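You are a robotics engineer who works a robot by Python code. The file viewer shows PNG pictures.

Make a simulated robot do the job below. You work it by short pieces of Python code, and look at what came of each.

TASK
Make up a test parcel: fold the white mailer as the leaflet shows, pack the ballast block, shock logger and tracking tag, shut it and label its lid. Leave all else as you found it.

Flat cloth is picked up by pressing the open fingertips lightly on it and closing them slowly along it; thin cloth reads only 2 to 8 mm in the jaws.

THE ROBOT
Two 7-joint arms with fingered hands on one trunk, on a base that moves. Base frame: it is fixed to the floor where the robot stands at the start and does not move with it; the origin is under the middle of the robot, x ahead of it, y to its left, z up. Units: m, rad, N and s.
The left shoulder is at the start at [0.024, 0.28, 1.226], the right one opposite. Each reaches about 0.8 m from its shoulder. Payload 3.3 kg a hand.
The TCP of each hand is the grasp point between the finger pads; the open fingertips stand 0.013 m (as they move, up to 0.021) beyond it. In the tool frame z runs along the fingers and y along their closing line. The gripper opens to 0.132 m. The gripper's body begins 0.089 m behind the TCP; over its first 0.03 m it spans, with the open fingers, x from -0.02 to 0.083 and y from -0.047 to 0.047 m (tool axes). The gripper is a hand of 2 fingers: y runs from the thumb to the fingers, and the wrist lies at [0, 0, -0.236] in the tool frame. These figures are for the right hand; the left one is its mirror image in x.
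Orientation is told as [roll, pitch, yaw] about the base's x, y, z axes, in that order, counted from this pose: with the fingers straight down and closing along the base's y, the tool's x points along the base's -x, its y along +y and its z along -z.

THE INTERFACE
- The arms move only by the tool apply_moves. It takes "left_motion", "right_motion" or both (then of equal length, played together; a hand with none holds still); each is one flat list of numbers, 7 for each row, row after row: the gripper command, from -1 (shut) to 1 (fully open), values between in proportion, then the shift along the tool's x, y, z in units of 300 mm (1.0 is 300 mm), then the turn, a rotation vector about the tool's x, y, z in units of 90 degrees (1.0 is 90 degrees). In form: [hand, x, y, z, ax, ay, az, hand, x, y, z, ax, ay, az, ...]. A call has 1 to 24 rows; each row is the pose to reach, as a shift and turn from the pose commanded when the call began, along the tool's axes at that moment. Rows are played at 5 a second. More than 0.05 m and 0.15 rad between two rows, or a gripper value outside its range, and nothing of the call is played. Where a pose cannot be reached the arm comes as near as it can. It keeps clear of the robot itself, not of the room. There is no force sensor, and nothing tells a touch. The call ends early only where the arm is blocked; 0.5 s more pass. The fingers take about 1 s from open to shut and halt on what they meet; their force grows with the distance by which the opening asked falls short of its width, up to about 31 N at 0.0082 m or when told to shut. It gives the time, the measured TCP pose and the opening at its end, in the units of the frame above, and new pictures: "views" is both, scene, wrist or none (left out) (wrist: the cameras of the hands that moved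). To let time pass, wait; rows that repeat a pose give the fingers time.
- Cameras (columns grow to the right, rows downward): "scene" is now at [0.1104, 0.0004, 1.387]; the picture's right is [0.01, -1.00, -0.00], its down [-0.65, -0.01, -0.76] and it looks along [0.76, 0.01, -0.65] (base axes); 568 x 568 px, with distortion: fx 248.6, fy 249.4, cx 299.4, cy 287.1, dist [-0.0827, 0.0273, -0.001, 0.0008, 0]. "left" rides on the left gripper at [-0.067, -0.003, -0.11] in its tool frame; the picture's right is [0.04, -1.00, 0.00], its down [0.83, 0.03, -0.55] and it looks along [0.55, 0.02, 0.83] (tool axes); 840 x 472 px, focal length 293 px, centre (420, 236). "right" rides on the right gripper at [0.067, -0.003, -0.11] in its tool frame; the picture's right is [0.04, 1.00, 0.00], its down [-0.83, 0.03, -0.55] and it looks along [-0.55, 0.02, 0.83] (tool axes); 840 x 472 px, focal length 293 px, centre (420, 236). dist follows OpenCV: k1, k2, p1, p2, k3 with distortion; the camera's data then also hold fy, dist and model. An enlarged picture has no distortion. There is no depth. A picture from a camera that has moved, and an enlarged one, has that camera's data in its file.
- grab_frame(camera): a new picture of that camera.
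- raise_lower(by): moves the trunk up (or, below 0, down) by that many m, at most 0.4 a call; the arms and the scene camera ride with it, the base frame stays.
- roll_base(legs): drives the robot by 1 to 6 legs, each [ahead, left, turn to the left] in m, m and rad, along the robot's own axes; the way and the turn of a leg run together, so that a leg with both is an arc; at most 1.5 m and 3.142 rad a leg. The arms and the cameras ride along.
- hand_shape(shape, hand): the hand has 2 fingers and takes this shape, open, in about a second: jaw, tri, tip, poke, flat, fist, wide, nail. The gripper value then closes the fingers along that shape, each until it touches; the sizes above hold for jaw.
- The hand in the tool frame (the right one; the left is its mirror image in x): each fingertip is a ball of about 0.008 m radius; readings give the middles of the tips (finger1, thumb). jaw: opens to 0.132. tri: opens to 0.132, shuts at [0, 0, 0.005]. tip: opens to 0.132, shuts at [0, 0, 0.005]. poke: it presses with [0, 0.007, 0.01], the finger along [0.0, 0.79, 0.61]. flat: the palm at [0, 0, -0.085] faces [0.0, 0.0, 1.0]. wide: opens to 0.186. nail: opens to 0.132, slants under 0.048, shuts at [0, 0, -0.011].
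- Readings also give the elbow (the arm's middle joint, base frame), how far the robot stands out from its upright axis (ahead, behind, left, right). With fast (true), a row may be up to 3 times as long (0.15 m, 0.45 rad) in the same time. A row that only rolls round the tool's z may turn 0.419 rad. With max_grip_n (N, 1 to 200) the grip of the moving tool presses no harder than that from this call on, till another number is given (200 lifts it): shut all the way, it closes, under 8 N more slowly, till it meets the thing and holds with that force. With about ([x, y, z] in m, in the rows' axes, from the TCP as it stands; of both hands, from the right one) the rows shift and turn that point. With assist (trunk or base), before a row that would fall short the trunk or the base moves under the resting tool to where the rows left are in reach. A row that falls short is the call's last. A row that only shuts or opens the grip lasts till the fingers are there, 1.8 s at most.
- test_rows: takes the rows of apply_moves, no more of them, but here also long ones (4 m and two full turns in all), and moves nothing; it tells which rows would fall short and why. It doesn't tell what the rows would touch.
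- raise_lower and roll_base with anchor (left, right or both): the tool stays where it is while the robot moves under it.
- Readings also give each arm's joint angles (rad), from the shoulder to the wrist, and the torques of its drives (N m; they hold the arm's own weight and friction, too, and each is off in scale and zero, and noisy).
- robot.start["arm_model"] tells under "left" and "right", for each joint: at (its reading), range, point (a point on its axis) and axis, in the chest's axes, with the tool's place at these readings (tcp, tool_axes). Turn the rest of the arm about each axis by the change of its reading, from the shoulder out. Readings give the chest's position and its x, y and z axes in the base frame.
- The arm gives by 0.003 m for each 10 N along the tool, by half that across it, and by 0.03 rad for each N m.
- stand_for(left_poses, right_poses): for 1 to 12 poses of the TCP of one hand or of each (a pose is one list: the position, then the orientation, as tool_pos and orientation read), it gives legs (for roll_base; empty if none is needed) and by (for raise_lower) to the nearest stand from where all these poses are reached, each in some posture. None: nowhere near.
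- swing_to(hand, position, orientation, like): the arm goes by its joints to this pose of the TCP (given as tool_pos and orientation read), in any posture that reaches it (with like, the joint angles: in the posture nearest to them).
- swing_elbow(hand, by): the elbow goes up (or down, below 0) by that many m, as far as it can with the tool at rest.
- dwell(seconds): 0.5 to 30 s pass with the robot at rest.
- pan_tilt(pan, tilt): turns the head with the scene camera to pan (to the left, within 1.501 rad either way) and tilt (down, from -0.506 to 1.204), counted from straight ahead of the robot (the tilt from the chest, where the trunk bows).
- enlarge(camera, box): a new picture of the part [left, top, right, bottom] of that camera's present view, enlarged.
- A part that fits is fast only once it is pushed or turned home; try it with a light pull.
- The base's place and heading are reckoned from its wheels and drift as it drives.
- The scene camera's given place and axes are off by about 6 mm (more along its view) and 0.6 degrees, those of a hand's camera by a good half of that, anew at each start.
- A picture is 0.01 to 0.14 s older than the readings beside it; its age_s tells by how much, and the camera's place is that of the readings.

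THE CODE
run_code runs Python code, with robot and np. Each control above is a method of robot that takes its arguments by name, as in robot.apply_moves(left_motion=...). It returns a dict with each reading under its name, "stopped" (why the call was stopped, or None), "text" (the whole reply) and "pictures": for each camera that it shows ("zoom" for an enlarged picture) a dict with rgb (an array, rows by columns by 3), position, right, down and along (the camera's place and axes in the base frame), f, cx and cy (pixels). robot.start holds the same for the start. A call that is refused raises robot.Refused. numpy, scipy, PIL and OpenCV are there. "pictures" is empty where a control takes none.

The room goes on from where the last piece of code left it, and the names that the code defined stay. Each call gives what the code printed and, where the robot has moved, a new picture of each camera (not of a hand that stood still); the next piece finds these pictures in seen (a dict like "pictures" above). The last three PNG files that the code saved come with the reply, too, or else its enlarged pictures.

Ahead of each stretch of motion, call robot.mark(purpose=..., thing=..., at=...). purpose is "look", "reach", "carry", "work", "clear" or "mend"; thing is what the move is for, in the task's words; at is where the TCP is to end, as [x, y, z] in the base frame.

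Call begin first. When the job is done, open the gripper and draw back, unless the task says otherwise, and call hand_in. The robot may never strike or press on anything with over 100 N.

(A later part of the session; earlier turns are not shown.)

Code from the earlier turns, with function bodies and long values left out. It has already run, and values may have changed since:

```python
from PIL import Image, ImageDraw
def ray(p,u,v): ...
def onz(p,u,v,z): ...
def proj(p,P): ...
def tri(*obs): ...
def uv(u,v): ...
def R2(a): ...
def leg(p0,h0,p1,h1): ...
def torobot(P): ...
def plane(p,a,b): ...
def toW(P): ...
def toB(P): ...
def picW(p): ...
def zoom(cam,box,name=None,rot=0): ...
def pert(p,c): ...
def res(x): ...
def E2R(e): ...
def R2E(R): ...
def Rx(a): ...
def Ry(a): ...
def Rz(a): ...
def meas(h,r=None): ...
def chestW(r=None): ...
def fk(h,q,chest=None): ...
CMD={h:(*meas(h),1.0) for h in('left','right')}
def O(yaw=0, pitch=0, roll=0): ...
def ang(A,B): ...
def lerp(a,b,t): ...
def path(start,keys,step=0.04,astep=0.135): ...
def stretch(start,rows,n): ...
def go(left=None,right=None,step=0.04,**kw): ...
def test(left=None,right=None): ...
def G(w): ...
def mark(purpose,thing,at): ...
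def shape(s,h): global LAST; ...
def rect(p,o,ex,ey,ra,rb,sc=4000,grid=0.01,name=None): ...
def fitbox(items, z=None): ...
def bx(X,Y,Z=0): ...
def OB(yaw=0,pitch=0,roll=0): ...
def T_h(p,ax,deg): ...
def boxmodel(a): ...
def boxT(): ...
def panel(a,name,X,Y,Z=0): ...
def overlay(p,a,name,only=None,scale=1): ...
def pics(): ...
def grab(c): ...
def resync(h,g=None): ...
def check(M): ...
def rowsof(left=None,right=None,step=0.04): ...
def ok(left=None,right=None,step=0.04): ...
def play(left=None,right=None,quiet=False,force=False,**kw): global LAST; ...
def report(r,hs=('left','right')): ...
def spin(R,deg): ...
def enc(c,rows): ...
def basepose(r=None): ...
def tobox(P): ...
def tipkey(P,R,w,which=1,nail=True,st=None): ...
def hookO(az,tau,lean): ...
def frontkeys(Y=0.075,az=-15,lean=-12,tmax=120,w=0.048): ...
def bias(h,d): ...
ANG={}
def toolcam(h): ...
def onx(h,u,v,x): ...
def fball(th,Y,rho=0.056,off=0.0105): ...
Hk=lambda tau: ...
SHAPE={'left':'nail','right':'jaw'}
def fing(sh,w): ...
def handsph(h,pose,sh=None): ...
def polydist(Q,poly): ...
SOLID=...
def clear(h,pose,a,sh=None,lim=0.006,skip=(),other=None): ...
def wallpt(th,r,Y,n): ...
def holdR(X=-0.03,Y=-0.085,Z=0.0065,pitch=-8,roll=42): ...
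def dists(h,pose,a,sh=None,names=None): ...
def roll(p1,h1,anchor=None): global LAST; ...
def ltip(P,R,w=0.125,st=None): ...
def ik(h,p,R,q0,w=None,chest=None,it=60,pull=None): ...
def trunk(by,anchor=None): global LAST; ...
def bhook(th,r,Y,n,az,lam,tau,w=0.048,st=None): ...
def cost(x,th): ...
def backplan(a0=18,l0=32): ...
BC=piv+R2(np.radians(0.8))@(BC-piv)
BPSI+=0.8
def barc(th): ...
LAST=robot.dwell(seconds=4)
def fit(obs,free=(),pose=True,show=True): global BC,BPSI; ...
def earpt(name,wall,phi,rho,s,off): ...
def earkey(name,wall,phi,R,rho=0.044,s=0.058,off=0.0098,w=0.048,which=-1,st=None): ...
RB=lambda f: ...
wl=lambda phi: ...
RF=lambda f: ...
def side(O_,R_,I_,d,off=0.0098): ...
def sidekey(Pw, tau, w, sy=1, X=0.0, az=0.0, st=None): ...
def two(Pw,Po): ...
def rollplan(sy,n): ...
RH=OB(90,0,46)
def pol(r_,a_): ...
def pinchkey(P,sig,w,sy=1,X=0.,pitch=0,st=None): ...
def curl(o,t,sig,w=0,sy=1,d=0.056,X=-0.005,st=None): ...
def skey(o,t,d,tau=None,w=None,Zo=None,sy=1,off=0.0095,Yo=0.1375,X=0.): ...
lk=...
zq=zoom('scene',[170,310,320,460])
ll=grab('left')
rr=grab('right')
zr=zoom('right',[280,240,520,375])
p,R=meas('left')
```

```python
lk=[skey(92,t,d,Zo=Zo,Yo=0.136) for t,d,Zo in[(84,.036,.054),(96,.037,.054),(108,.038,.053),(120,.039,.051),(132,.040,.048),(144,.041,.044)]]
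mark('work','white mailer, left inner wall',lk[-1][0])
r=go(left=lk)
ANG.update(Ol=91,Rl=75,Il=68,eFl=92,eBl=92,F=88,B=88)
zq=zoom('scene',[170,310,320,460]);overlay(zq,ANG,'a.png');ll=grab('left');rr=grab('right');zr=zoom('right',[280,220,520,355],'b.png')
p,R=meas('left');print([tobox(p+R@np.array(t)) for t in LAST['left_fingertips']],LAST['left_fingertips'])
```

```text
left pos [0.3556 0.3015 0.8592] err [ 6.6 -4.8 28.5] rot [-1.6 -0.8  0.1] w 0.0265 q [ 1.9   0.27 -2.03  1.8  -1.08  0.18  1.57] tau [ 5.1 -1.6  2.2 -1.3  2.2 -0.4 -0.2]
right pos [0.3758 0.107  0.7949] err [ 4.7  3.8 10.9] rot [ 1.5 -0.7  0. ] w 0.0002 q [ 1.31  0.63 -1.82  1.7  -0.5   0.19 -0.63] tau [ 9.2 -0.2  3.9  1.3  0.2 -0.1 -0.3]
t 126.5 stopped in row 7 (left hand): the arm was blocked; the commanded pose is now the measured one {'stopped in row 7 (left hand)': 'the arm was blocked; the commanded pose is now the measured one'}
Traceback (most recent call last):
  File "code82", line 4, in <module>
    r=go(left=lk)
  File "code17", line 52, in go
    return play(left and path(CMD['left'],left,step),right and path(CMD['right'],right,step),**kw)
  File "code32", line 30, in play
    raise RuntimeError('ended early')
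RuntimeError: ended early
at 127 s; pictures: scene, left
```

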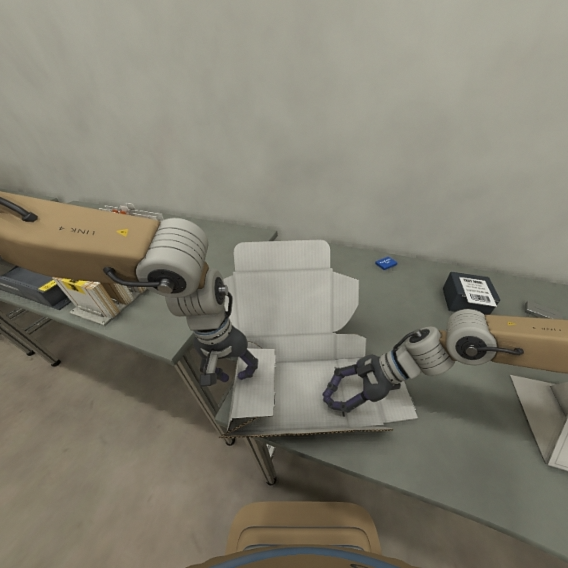

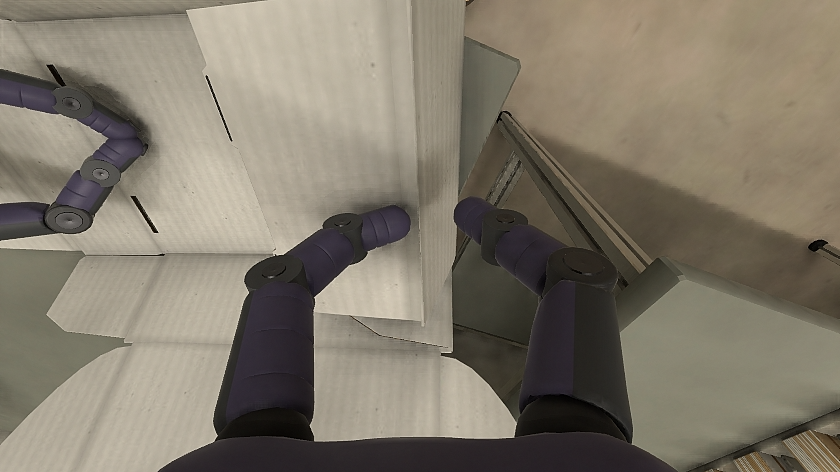

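```python
zq=zoom('scene',[190,320,320,450],'a.png');ll=grab('left');rr=grab('right');zr=zoom('right',[280,220,560,377],'b.png');Image.fromarray(rr['rgb']).save('c.png')
p,R=meas('left');print([tobox(p+R@np.array(t)) for t in LAST['left_fingertips']],LAST['left_fingertips'])
print(LAST['text'])
```

```text
[array([0.0059, 0.0932, 0.0794]), array([0.0052, 0.1295, 0.072 ])] [[0.0006, 0.0117, -0.0005], [-0.0001, -0.025, 0.0048]]
time: 126.5
left_tool_pos: [1.5365, 0.7202, 0.8592]
left_orientation: [0.058, 0.007, 2.262]
left_width: 0.0265
left_shape: jaw
left_fingertips: [[0.0006, 0.0117, -0.0005], [-0.0001, -0.025, 0.0048]]
left_joint angles: [1.897, 0.272, -2.032, 1.801, -1.08, 0.183, 1.574]
left_joint torques: [5.09, -1.6, 2.15, -1.28, 2.24, -0.39, -0.24]
left_elbow: [1.6468, 0.8961, 1.2409]
right_tool_pos: [1.3712, 0.6156, 0.7949]
right_orientation: [-0.026, -0.826, 0.706]
right_width: 0.0002
right_shape: jaw
right_fingertips: [[-0.0006, 0.0052, 0.0039], [0.0002, -0.0051, 0.003]]
right_joint angles: [1.307, 0.63, -1.819, 1.696, -0.496, 0.188, -0.632]
right_joint torques: [9.21, -0.25, 3.87, 1.34, 0.23, -0.06, -0.3]
right_elbow: [1.0065, 0.478, 1.0895]
left joints allow a turn about the tool's z of: [4.712, -1.571]
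trunk travel left (down, up): [-0.453, 0.308]
robot x, y, heading: [1.1988, 0.9425, -0.941]
stands out: [0.423, 0.31, 0.397, 0.499]
chest position: [1.2044, 0.9366, 1.1704]
chest axes: [[0.5905, -0.8063, -0.0347], [0.8068, 0.5908, 0.0], [0.0205, -0.028, 0.9994]]
head pan, tilt: [0.01, 0.707]
stopped in row 7 (left hand): the arm was blocked; the commanded pose is now the measured one
at 127 s; pictures: a.png, b.png, c.png
```

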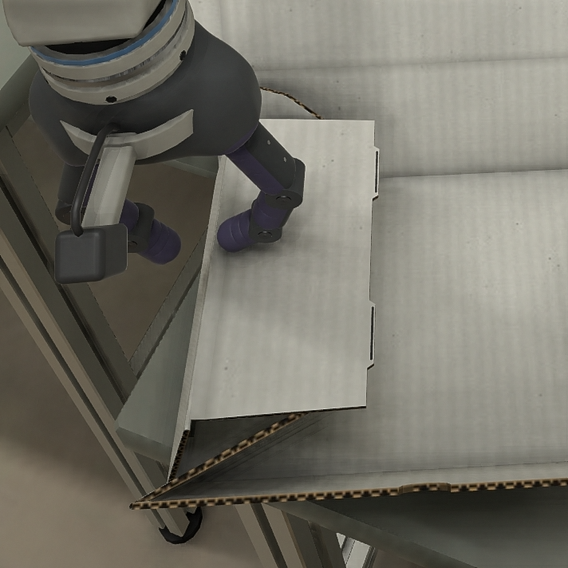

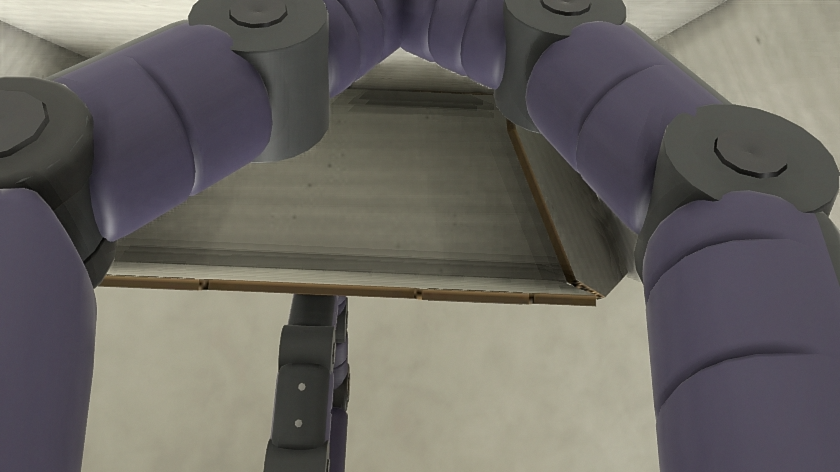

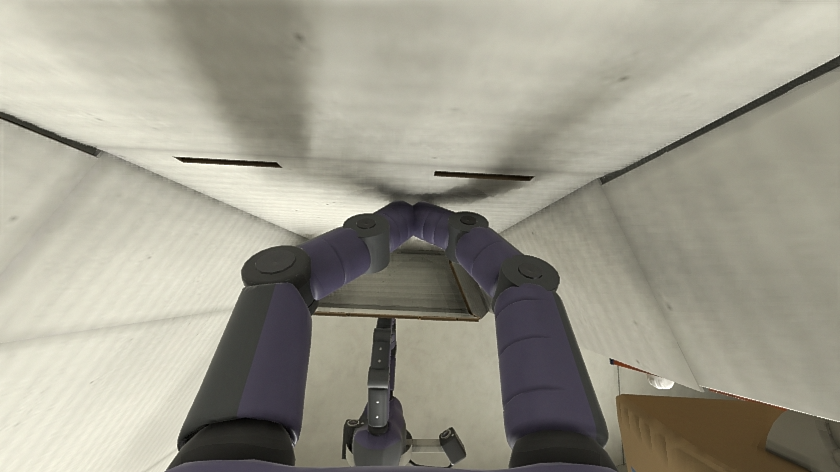

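```python
resync('left',G(0.03));resync('right',-1)
lk=[sidekey([0.092,0.098],14,0.045,1,0.004,st=0.012),sidekey([0.115,0.112],25,0.07,1,0),sidekey([0.150,0.122],28,0.075,1,0),sidekey([0.185,0.122],25,0.075,1,0),sidekey([0.19,0.16],12,0.06,1,0),pinchkey([0.150,0.165],100,0.055,1,-0.003)]
rk=[(CMD['right'][0]-[0,0,0.009],RH,-1)]*1+[(CMD['right'][0]-[0,0,0.009],RH,-1)]*6
mark('mend','white mailer, left side wall',lk[-1][0])
r=go(lk,rk)
ANG.update(Ol=53,Rl=28,Il=24,eFl=70,eBl=70,F=62,B=56)
zq=zoom('scene',[130,290,320,480]);overlay(zq,ANG,'a.png');ll=grab('left');rr=grab('right');overlay(ll,ANG,'b.png');overlay(rr,ANG,'c.png')
```

```text
left pos [0.3333 0.3422 0.9419] err [-4.1 -0.8 -8. ] rot [-0.1  0.1  0.2] w 0.0553 q [ 2.15  0.19 -2.05  1.84 -1.27  0.44  1.61] tau [12.6  1.8  3.9 -3.2 -0.1  0.  -0.3]
right pos [0.3764 0.108  0.7945] err [0.6 1.  8.6] rot [0.4 0.1 0.3] w 0.0005 q [ 1.32  0.61 -1.82  1.68 -0.52  0.2  -0.61] tau [ 4.3  1.4 -1.8 -1.3 -2.5 -1.9 -0.4]
t 130.1
at 130 s; pictures: scene, left, a.png, b.png, c.png
```

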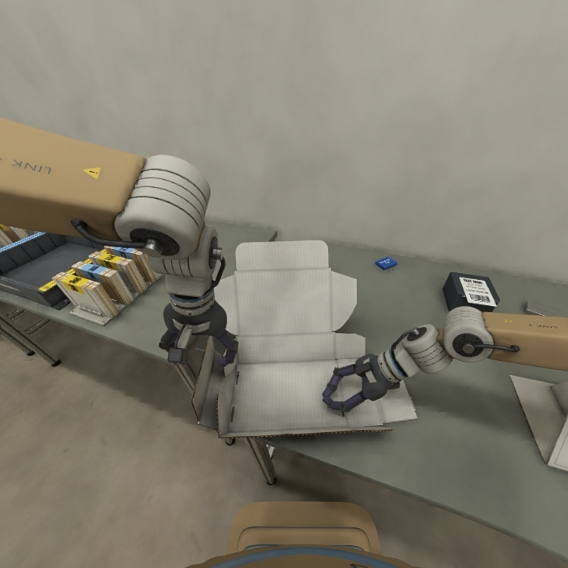

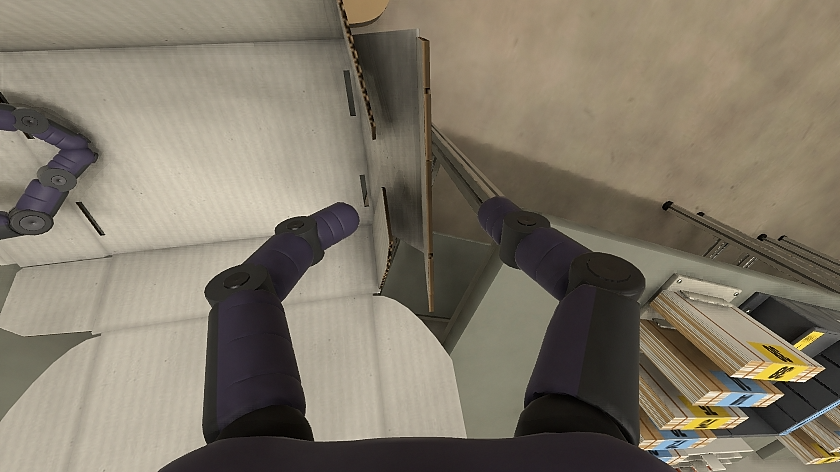

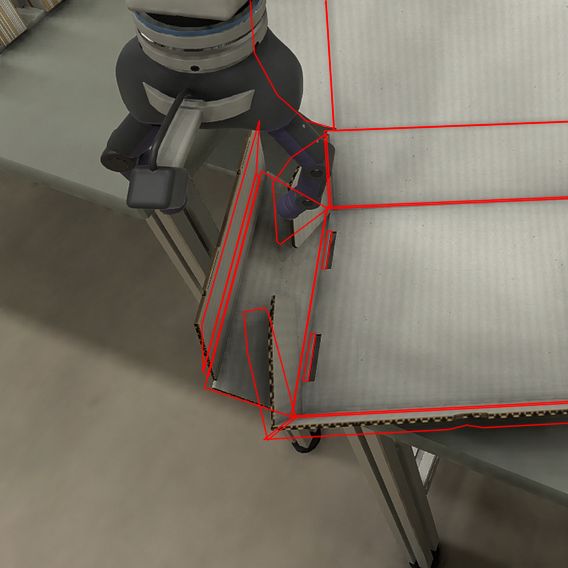

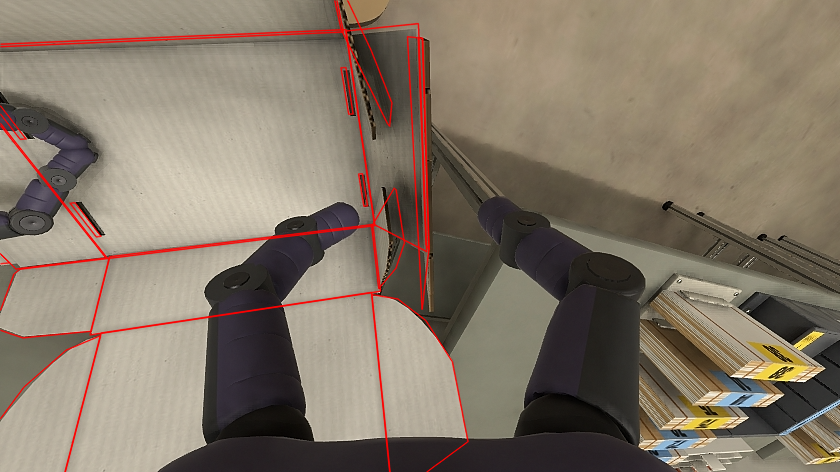

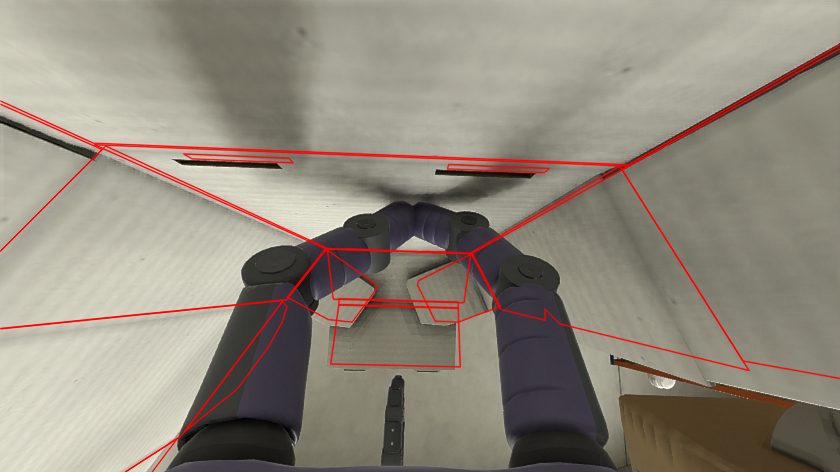

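```python
bias('left',[-4.1,-0.8,-8])
zr=zoom('right',[280,240,520,375],'b.png')
fit([(zq,196,322,'Il',-.0764,.279),(zq,251,131,'Il',.0764,.279),(zq,212,388,'Ol',-.0837,.2015),(ll,421,38,'Il',-.0764,.279),(ll,429,312,'Il',.0764,.279),(ll,416,30,'Ol',-.0837,.2015),(zq,313,381,'base',-.0604,.1203),(zq,333,232,'base',.0604,.1203),(ll,362,175,'base',.0265,.1203),(ll,101,234,'base',.0604,-.1203),(ll,346,71,'base',-.0604,.1203),
(zq,273,297,'eFl',-.138,.2017),(ll,373,130,'eFl',-.138,.2017),(zq,273,428,'F',-.156,.1245),(rr,423,324,'eFl',-.138,.2017),(rr,351,327,'eBl',.138,.2017),(ll,391,240,'eBl',.138,.2017),(ll,374,294,'B',.156,.1245),(ll,92,332,'B',.156,-.1245),(rr,708,386,'F',-.156,-.1245),(rr,176,159,'base',.0604,-.1203),(rr,280,165,'base',.0265,-.1203),(rr,436,172,'base',-.0265,-.1203),(rr,532,177,'base',-.0604,-.1203)],['Ol','Il','eFl','eBl','F','B'])
overlay(zq,ANG,'a.png')
```

```text
BC [0.3781 0.1982] yaw 13.21 {'Ol': 52.4, 'Il': 18.8, 'eFl': 79.5, 'eBl': 76.3, 'F': 68.1, 'B': 57.9} res [2.3 5.  0.8 2.2 0.7 1.1 1.  1.5 2.1 1.1 1.9 1.3 1.9 1.6 1.5 0.3 1.2 4.5 1.7 1.3 1.  0.6 0.4 0.4] 
cam [[ -0.6  -0.5   5.1   7.2  -2.2  -6. ]
 [  0.5   2.1   1.1 -11.5  -1.4   7.4]
 [  0.1  -1.6  -1.   -9.9  -4.6  -0.6]]
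at 130 s; pictures: b.png, a.png
```

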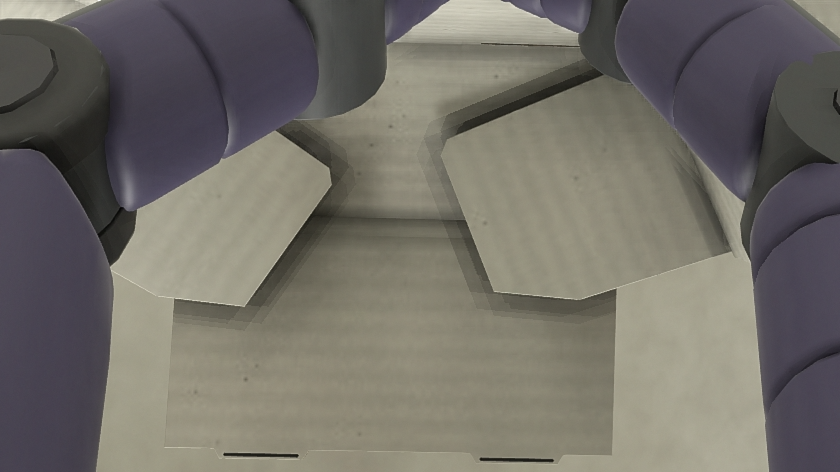

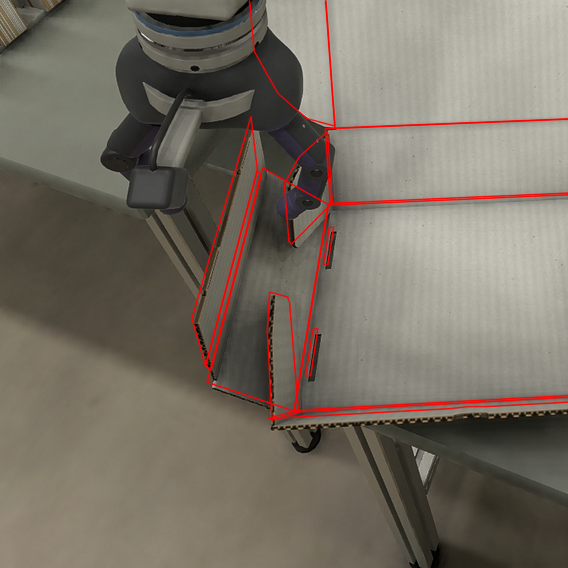

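```python
o0=ANG['Ol'];t0=ANG['Rl']+ANG['Il']
C=lambda o,t,sig,w=0,**k:curl(o,t,sig,w,X=0.004,**k)
grip=[C(o0,t0,100,0.045),C(o0,t0,100,0.015),C(o0,t0,100,0.0),C(o0,t0,100,0.0)]
cur=[C(42,72,107),C(30,95,114),C(18,113,116),C(6,131,117),C(1,141,118),C(0,151,119)]
for k,(o,t) in zip(cur,[(42,72),(30,95),(18,113),(6,131),(1,141),(0,151)]):
    a=dict(ANG);a.update(Ol=o,Rl=.53*t,Il=.47*t);print(clear('left',k,a,other=CMD['right']))
assert ok(grip+cur)
mark('work','white mailer, left inner wall',cur[-1][0])
go(left=grip,max_grip_n=18,quiet=True)
r=go(left=cur)
ANG.update(Ol=0,Rl=80,Il=71)
zq=zoom('scene',[130,290,320,480]);overlay(zq,ANG,'a.png');ll=grab('left');overlay(ll,ANG,'b.png')
```

```text
{'Il': 'ftip-3i'}
{'Il': 'ftip-3i'}
{'Il': 'ttip-3o'}
{'Il': 'ttip-3o'}
{'Il': 'ftip-3i'}
{'Il': 'ftip-4i'}
left pos [0.3491 0.3446 0.8183] err [ 1.8 -2.4  0.3] rot [ 0.   0.2 -0.2] w 0.0075 q [ 1.79 -0.26 -2.34  1.33 -1.34  0.38  1.53] tau [11.1  2.8  1.6 -2.4 -0.3 -0.  -0.3]
right pos [0.3764 0.108  0.7945] err [0.6 1.  8.6] rot [0.6 0.1 0.2] w 0.0005 q [ 1.31  0.61 -1.82  1.68 -0.52  0.2  -0.62] tau [ 4.6  1.6 -2.1 -1.5 -2.8 -2.1 -0.3]
t 134.3
at 134 s; pictures: scene, left, a.png, b.png
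```

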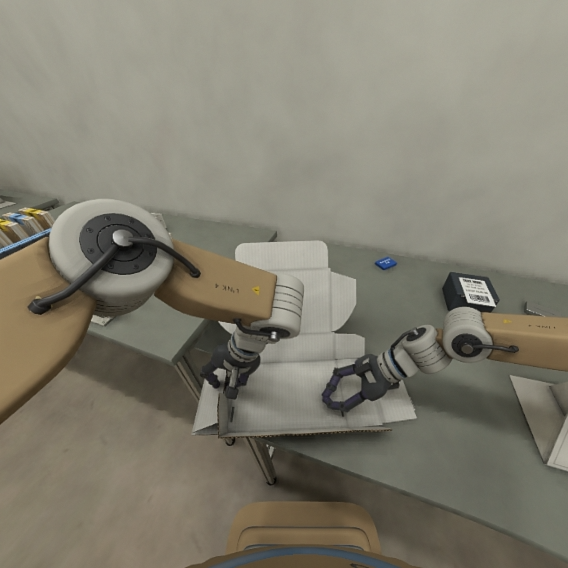

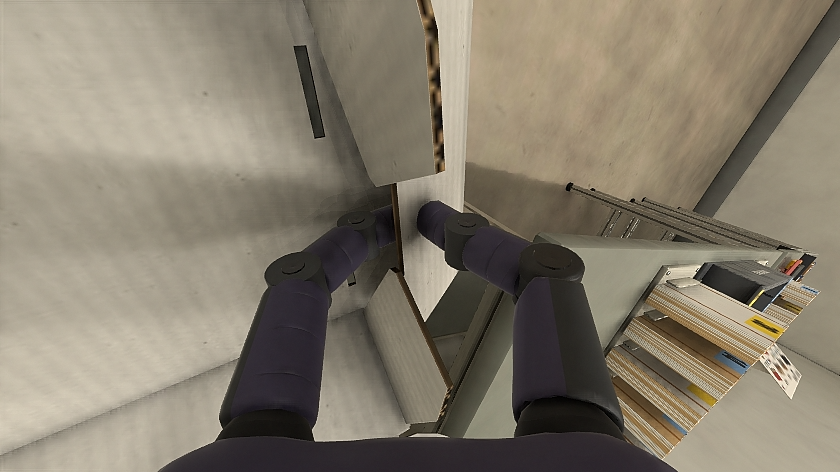

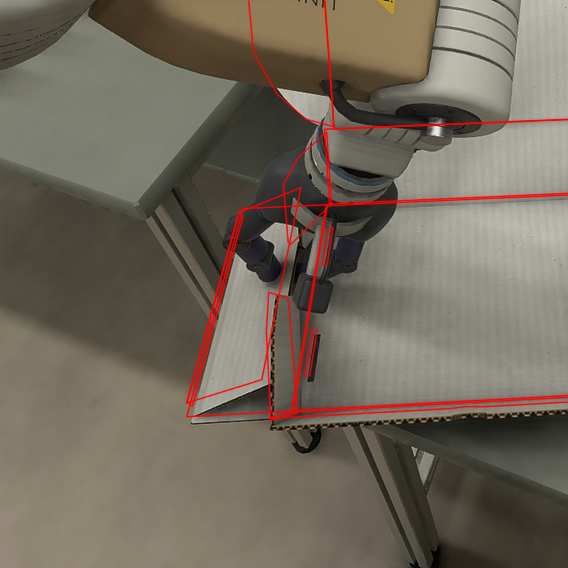

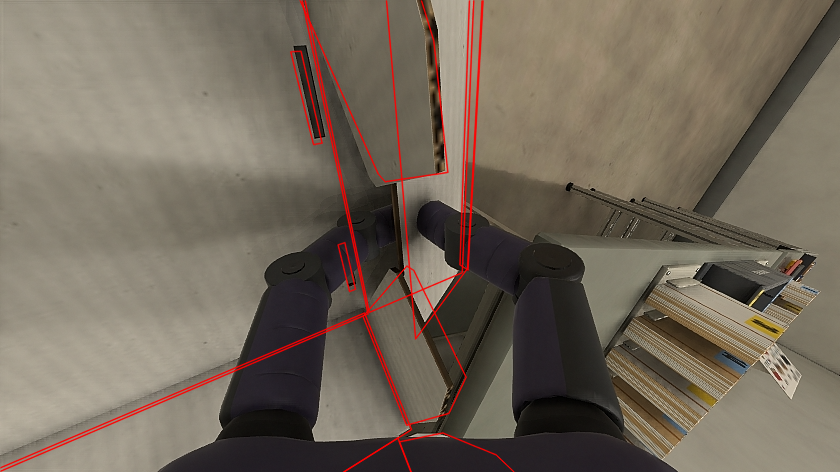

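```python
LAST=robot.dwell(seconds=2.5)
lk=[C(3,135,117),C(16,115,116),C(30,96,114),C(42,80,112),C(43,79,110,0.035),C(43,79,104,0.05,d=0.098),sidekey([0.165,0.148],12,0.065,1,0),sidekey([0.188,0.112],24,0.075,1,0)]
mark('reach','white mailer, left inner wall',lk[-1][0])
r=go(left=lk,max_grip_n=200)
ANG.update(Ol=44,Rl=42,Il=37)
zq=zoom('scene',[130,290,320,480]);overlay(zq,ANG,'a.png');ll=grab('left');rr=grab('right');overlay(ll,ANG,'b.png');zr=zoom('right',[280,240,520,375]);overlay(zr,ANG,'c.png')
```

```text
left pos [0.3252 0.4246 0.8768] err [ 0.   0.9 -2.3] rot [ 0.  -0.1  0.1] w 0.0747 q [ 1.99  0.96 -2.19  1.94 -0.85  0.31  1.06] tau [10.2 -2.4  5.2 -2.   0.6  0.2 -0.3]
right pos [0.3765 0.1082 0.7945] err [0.7 1.2 8.6] rot [0.5 0.1 0.1] w 0.0005 q [ 1.32  0.61 -1.82  1.68 -0.52  0.2  -0.61] tau [ 3.9  0.1 -1.5 -1.5 -2.2 -1.8 -0.3]
t 140.4
at 140 s; pictures: scene, left, a.png, b.png, c.png
```

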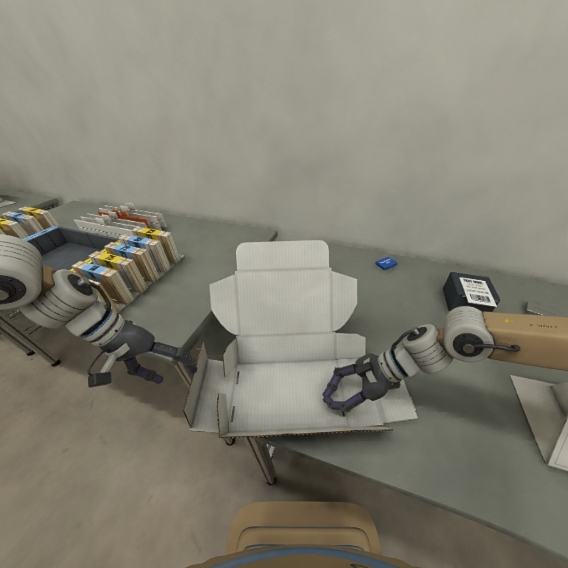

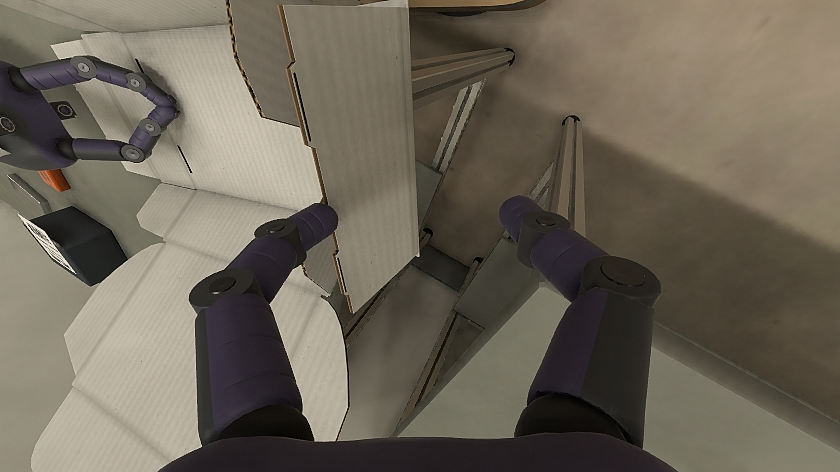

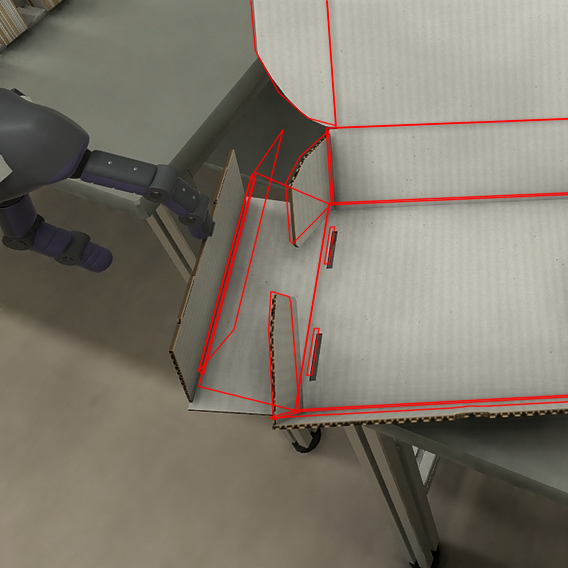

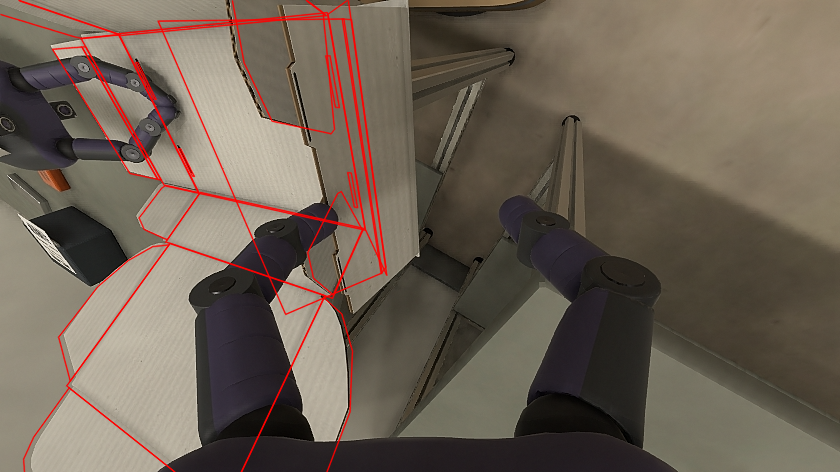

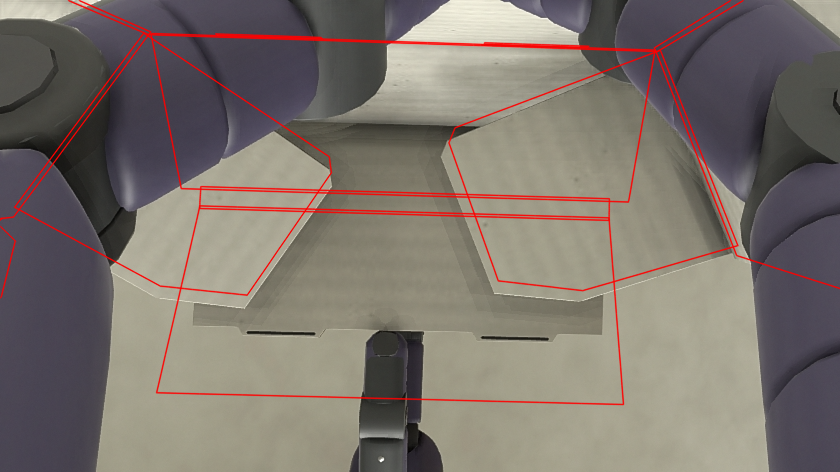

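```python
ANG.update(Ol=18)
fit([(zq,169,350,'Il',-.0764,.279),(zq,234,149,'Il',.0764,.279),(zq,188,409,'Ol',-.0837,.2015),(ll,280,5,'Il',-.0764,.279),(ll,350,312,'Il',.0764,.279),(ll,419,256,'Rl',.0764,.2095,-.003),(zq,315,380,'base',-.0604,.1203),(zq,335,231,'base',.0604,.1203),(ll,191,173,'base',.0604,-.1203),(ll,178,146,'base',.0265,-.1203),(zr,602,334,'Il',-.0764,.279),(zr,193,325,'Il',.0764,.279),
(zq,274,295,'eFl',-.138,.2017),(ll,262,117,'eFl',-.138,.2017),(zq,274,428,'F',-.156,.1245),(zr,494,293,'eFl',-.138,.2017),(zr,245,307,'eBl',.138,.2017),(zr,331,183,'eBl',.09,.2017),(zq,288,187,'eBl',.138,.2017),(ll,330,296,'B',.156,.1245),(zr,733,253,'F',-.156,.1245),(rr,176,159,'base',.0604,-.1203),(rr,280,165,'base',.0265,-.1203),(rr,436,172,'base',-.0265,-.1203),(rr,532,177,'base',-.0604,-.1203)],['Ol','Il','eFl','eBl','F','B'])
def outer(o,rho,off=0.0095):
    a=np.radians(o);return np.array([0.1275+rho*np.cos(a)+off*np.sin(a),-0.0015+rho*np.sin(a)-off*np.cos(a)])
def thumbkey(Po,tau,w,sy=1,X=0.,st=None):
    return tipkey(bx(X,sy*Po[0],Po[1]),Rz(BPSI)@O(180 if sy>0 else 0,0,-sy*tau),w,-1,False,st)
def both(o,t,d,rho,sy=1,X=0.,offw=0.0095,offo=0.0095):
    Pw=side(o,t*.53,t*.47,d,offw);tau,w=two(Pw,outer(o,rho,offo));return sidekey(Pw,tau,w,sy,X)
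o0=ANG['Ol'];t0=ANG['Rl']+ANG['Il']
plan=[((o0,t0),thumbkey([0.262,0.035],48,0.125)),((o0,t0),thumbkey([0.222,-0.003],68,0.132)),((o0,t0),thumbkey(outer(o0,0.066,0.016),74,0.132,st=0.02)),
 ((30,t0),thumbkey(outer(30,0.064),74,0.128)),((42,t0),thumbkey(outer(42,0.060),72,0.11)),((53,t0),thumbkey(outer(53,0.056),66,0.085)),
 ((61,90),both(61,90,.046,.054)),((63,102),both(63,102,.046,.054)),((65,114),both(65,114,.046,.054))]
for (o,t),k in plan:
    a=dict(ANG);a.update(Ol=o,Rl=.53*t,Il=.47*t);print(o,round(t),'w',round((k[2]+1)*66),'tilt',round(np.degrees(np.arccos(-k[1][2,2]))),clear('left',k,a,other=CMD['right']))
print(ok([k for _,k in plan]))
```

```text
BC [0.3763 0.1965] yaw 13.08 {'Ol': 19.8, 'Il': 38.8, 'eFl': 80.6, 'eBl': 76.5, 'F': 67.4, 'B': 57.5} res [1.5 0.7 0.6 1.  1.5 0.4 1.7 0.4 0.4 0.6 0.4 0.4 1.7 1.  1.3 1.9 1.5 1.3 0.7 1.1 2.  0.9 0.4 0.1 0.7] 
cam [[ 1.1  1.  -1.2  4.1 -0.8 -1.5]
 [-0.4  2.1 -0.5 -3.5  0.4  0.5]
 [-0.6 -3.2 -0.5 -5.2  2.3  3.3]]
19.79814450686735 81 w 125 tilt 48 {}
19.79814450686735 81 w 132 tilt 68 {}
19.79814450686735 81 w 132 tilt 74 {'Ol': 'td+5o', 'Rl': 'td+6o'}
30 81 w 128 tilt 74 {'Ol': 'ttip+0o', 'Rl': 'td+1o'}
42 81 w 110 tilt 72 {'Ol': 'ttip-0o', 'Rl': 'td+6o'}
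53 81 w 85 tilt 66 {'Ol': 'ttip-0o', 'Il': 'ftip+5o'}
61 90 w 54 tilt 59 {'Ol': 'ttip-0o', 'Il': 'ftip-0o'}
63 102 w 51 tilt 48 {'Ol': 'ttip-0o', 'Il': 'ftip-0o'}
65 114 w 47 tilt 38 {'Ol': 'ttip-0o', 'Il': 'ftip-0o'}
True
at 140 s; pictures: scene
```

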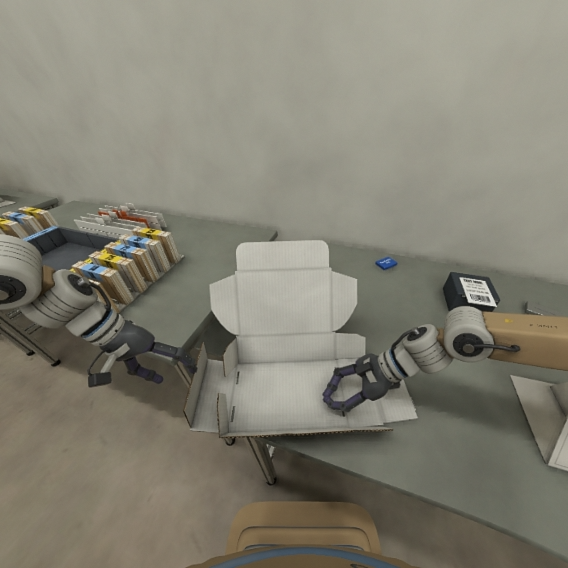

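```python
bias('left',[0,0.5,-1.5])
mark('work','white mailer, left side wall',plan[-1][1][0])
r=go(left=[k for _,k in plan])
ANG.update(Ol=65,Rl=60,Il=54,F=80,B=78,eFl=86,eBl=86)
zq=zoom('scene',[170,310,320,460]);overlay(zq,ANG,'a.png');ll=grab('left');rr=grab('right');zr=zoom('right',[280,220,520,355],'b.png')
p,R=meas('left');print([tobox(p+R@np.array(t)) for t in LAST['left_fingertips']])
```

```text
left pos [0.3464 0.3292 0.8495] err [ 1.  -0.3  1.5] rot [-0.6  0.2  0. ] w 0.0508 q [ 1.69  0.88 -2.05  1.91 -0.58  0.24  1.1 ] tau [10.8 -0.8  4.7 -0.8  0.6  0.1 -0.3]
right pos [0.3766 0.1084 0.7945] err [0.8 1.4 8.6] rot [0.4 0.2 0.2] w 0.0005 q [ 1.32  0.61 -1.82  1.68 -0.52  0.2  -0.61] tau [ 4.3  0.8 -1.7 -1.2 -2.4 -2.  -0.3]
t 144.3  
[array([0.0011, 0.1043, 0.0857]), array([0.0007, 0.1586, 0.0444])]
at 144 s; pictures: scene, left, a.png, b.png
```

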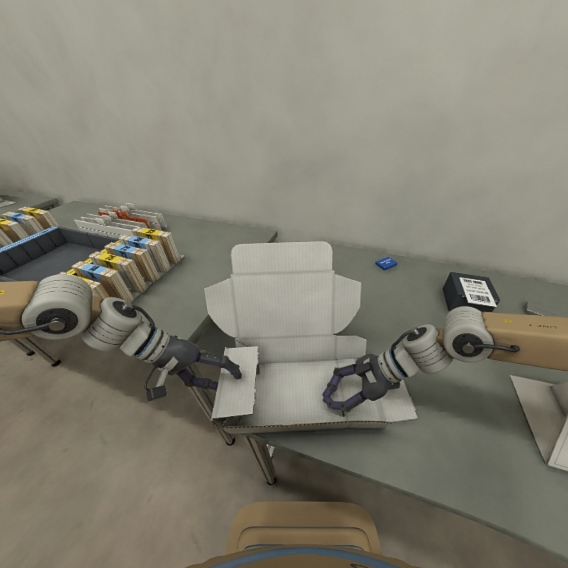

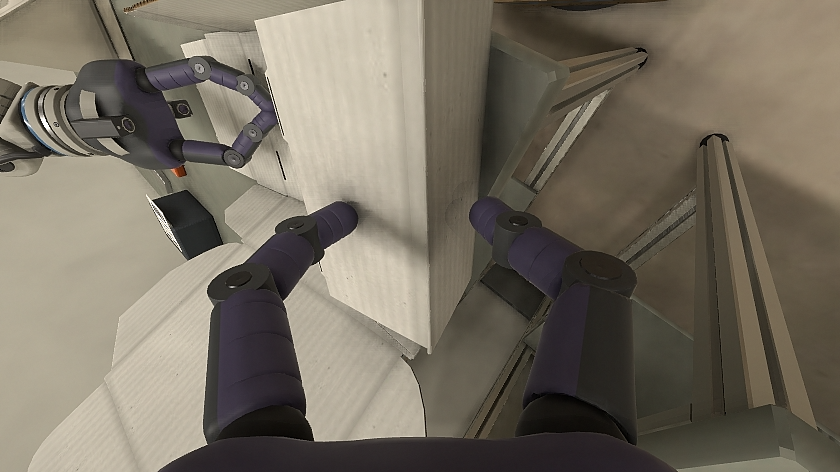

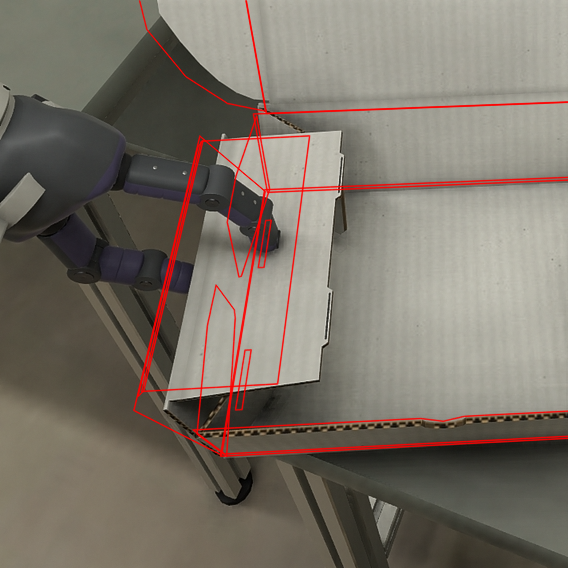

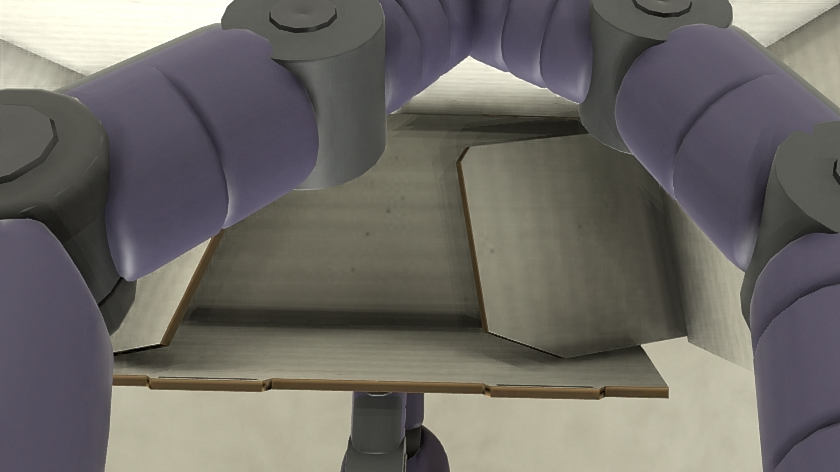

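```python
ANG.update(Ol=74,Rl=52,Il=45,F=78,B=65,eFl=112,eBl=125)
fit([(zq,320,380,'Il',-.0764,.279),(zq,342,131,'Il',.0764,.279),(zq,164,408,'Ol',-.0837,.2015),(ll,255,21,'Il',-.0764,.279,-.003),(ll,330,295,'Il',.0764,.279,-.003),(ll,430,353,'Ol',.0837,.2015,-.003),(ll,476,280,'Ol',.0837,.1275,-.003),(zr,668,389,'Il',-.0764,.279),
(zr,489,333,'eFl',-.138,.2017),(zr,566,358,'eFl',-.15,.1765),(zr,461,163,'eFl',-.09,.2017),(zr,161,346,'eBl',.138,.2017),(zq,340,231,'eBl',.09,.2017),(zq,196,433,'F',-.156,.1245),(zr,689,338,'F',-.156,.1245),(ll,412,358,'B',.156,.1245),(zq,260,104,'B',.156,.1245),(rr,176,159,'base',.0604,-.1203),(rr,280,165,'base',.0265,-.1203),(rr,436,172,'base',-.0265,-.1203),(rr,532,177,'base',-.0604,-.1203)],['Ol','Il','eFl','eBl','F','B'],pose=False)
overlay(zq,ANG,'a.png')
for n,s in(('eFl',-1),('eBl',1)): print(n,tobox(panel(ANG,n,s*.138,.2017)),tobox(panel(ANG,n,s*.150,.1765)))
```

```text
BC [0.3763 0.1965] yaw 13.08 {'Ol': 80.4, 'Il': 47.3, 'eFl': 119.9, 'eBl': 135.9, 'F': 78.9, 'B': 67.7} res [1.6 0.6 3.1 0.4 1.7 1.2 2.7 0.6 0.8 0.8 0.3 1.  0.5 1.2 1.4 1.8 0.8 0.8 0.7 0.1 0.7] 
cam [[ 0.5  0.9 -1.   0.7 -2.1  2.4]
 [ 1.1 -0.2 -0.  -4.1  1.6  1.7]
 [-0.7 -2.7 -0.8 -4.4 -0.4  5.6]]
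eFl [-0.0298  0.0847  0.0637] [-0.0536  0.0973  0.0713]
eBl [0.0561 0.068  0.068 ] [0.0769 0.0861 0.0724]
at 144 s; pictures: a.png
```

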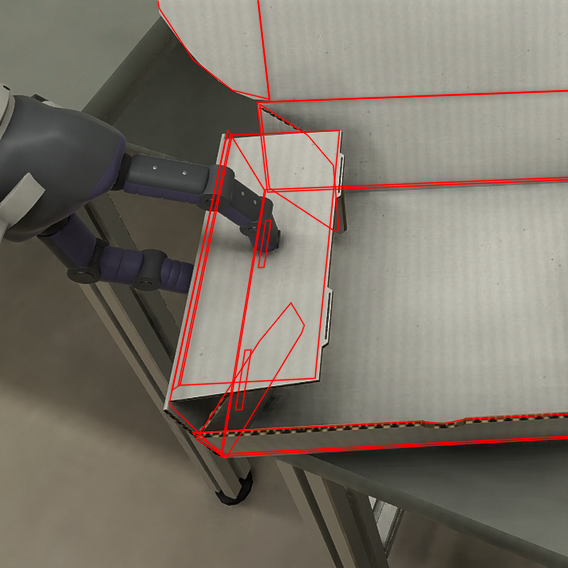

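```python
def wallpinch(name,th,Y,rho,w,roll,back=0.,extra=0.,st=None):
    # closing line square to a wall standing at th; back: stand-off along the hand's axis
    s=1 if name=='B' else -1;t=np.radians(th)
    R=Rz(BPSI)@Ry(s*(90-th-extra))@O(90,0,roll)
    P=bx(s*(0.0845+rho*np.cos(t)),Y,-0.0015+rho*np.sin(t))
    k=(P-R[:,2]*(0.004+back),R,G(w));return k if st is None else k+(st,)
rk=[(bx(-0.027,-0.095,0.06),OB(90,0,40),G(0.02)),(bx(-0.06,-0.11,0.105),OB(90,-4,33),G(0.045)),wallpinch('F',80,-0.085,0.047,0.05,28,0.05),wallpinch('F',80,-0.085,0.047,0.045,28,st=0.03)]
rk2=[wallpinch('F',84,-0.085,0.047,0.015,28),wallpinch('F',89,-0.085,0.047,0,28,extra=3),wallpinch('F',91,-0.085,0.047,0,28,extra=6)]
for x in path(CMD['right'],rk,0.02): print(clear('right',x,ANG,other=CMD['left']),end=' ')
mark('mend','white mailer, front wall',rk2[-1][0])
r=go(right=rk+rk2+rk2[-1:],max_grip_n=20)
zq=zoom('scene',[170,310,320,460],'a.png');ll=grab('left');rr=grab('right')
```

```text
{} {} {} {} {} {} {} {} {} {} {} left pos [0.3469 0.3281 0.8509] err [ 1.4 -1.4  2.9] rot [-1.  -0.1 -0.2] w 0.0481 q [ 1.69  0.89 -2.04  1.92 -0.58  0.25  1.1 ] tau [ 8.8  0.8  2.  -2.2 -0.8 -0.7 -0.3]
right pos [0.3142 0.0951 0.8307] err [-0.7  2.1  0.7] rot [-0.1 -0.1  0.1] w 0.0034 q [ 1.54  0.48 -1.79  1.96 -0.9   0.05 -0.16] tau [ 9.9  0.7  4.1  1.1 -0.2  0.3 -0.3]
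t 148.2
at 148 s; pictures: scene, right, left, a.png
```

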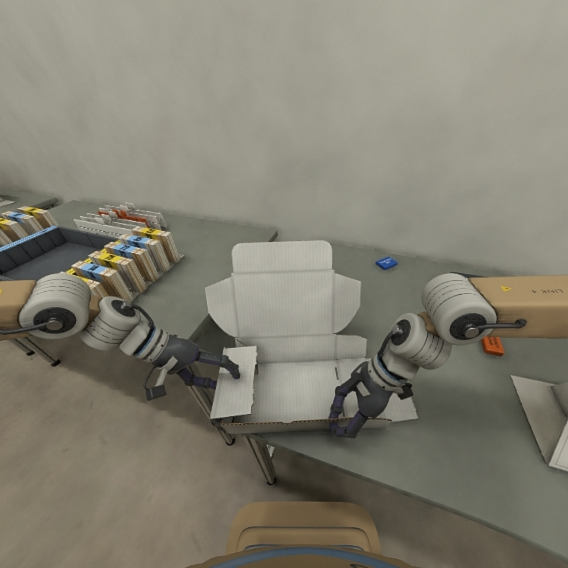

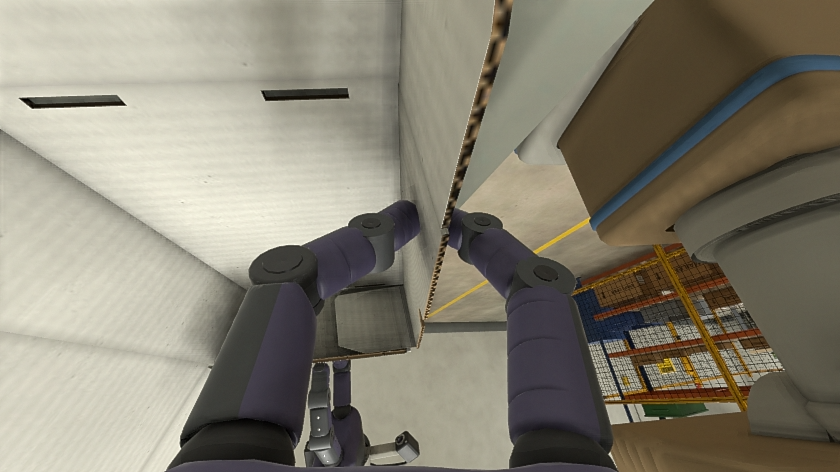

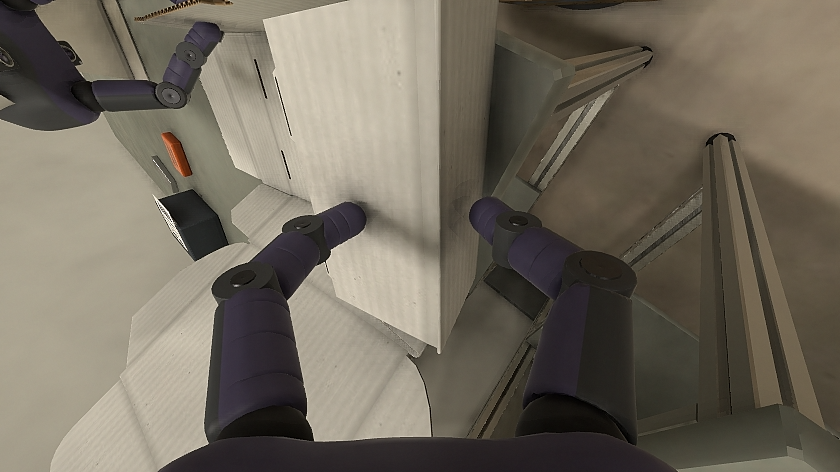

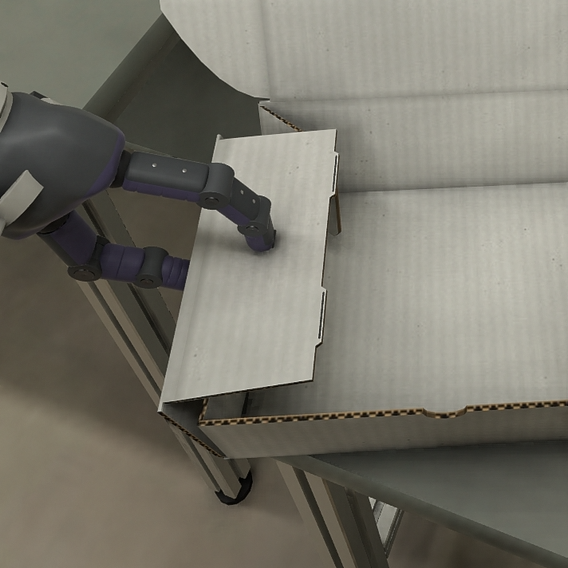

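```python
import inspect
print(ANG, BC, BPSI); print(CMD); print(SHAPE); print(SOLID)
ps=grab('scene');pl=grab('left');pr=grab('right')
z=zoom('scene',[150,250,450,550],'s.png')
Image.fromarray(pl['rgb']).save('l.png');Image.fromarray(pr['rgb']).save('r.png')
report(LAST)
```

```text
{'F': 78.92075638098896, 'B': 67.68889661242446, 'L': 1.3899783672806947, 'eBl': 135.88731625380007, 'eFl': 119.89039901109366, 'Ol': 80.41377826815567, 'Rl': 52, 'Il': 47.2622823273} [0.3763 0.1965] 13.076178936918438
{'left': (array([0.3454, 0.3295, 0.848 ]), array([[ 0.9741,  0.1793,  0.138 ],
       [ 0.2262, -0.7719, -0.5941],
       [ 0.    ,  0.6099, -0.7925]]), np.float64(-0.28213529367305856)), 'right': (array([0.3149, 0.0931, 0.83  ]), array([[ 0.144 , -0.9668, -0.211 ],
       [-0.873 , -0.2246,  0.433 ],
       [-0.466 ,  0.1219, -0.8764]]), -1.0)}
{'left': 'jaw', 'right': 'jaw'}
{'table': ([(0.287, 0.341), (1.069, 0.23), (0.87, -1.1), (0.09, -1.04)], 0.75, 0.778), 'table2': ([(0.388, 0.499), (1.1, 0.392), (1.25, 1.5), (0.53, 1.5)], 0.77, 0.797)}
left pos [0.3469 0.3281 0.8509] err [ 1.4 -1.4  2.9] rot [-1.  -0.1 -0.2] w 0.0481 q [ 1.69  0.89 -2.04  1.92 -0.58  0.25  1.1 ] tau [ 8.8  0.8  2.  -2.2 -0.8 -0.7 -0.3]
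right pos [0.3142 0.0951 0.8307] err [-0.7  2.1  0.7] rot [-0.1 -0.1  0.1] w 0.0034 q [ 1.54  0.48 -1.79  1.96 -0.9   0.05 -0.16] tau [ 9.9  0.7  4.1  1.1 -0.2  0.3 -0.3]
t 148.2
at 148 s; pictures: s.png, l.png, r.png
```

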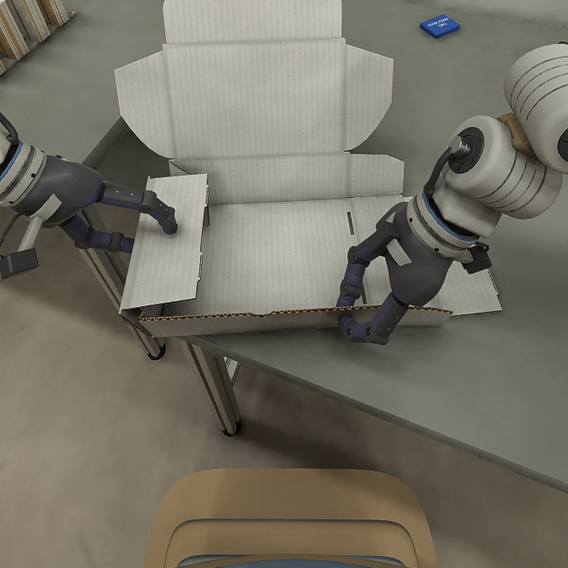

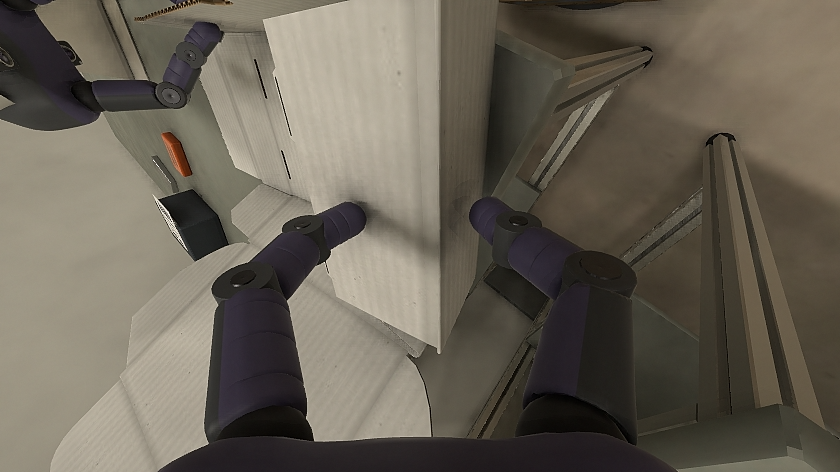

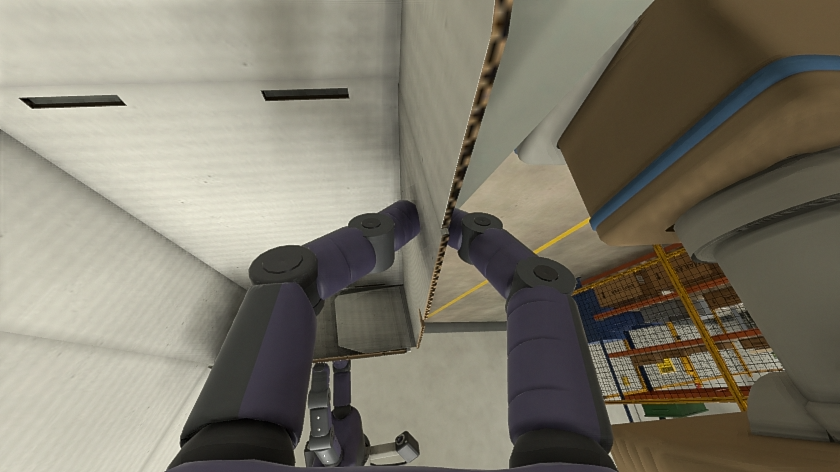

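```python
z1=zoom('right',[260,240,460,400],'z1.png',rot=180)
z2=zoom('scene',[200,310,330,440],'z2.png')
a=dict(ANG);a['F']=90;a['eFl']=90
overlay(z,a,'z3.png',scale=2)
```

```text
at 148 s; pictures: z1.png, z2.png, z3.png
```

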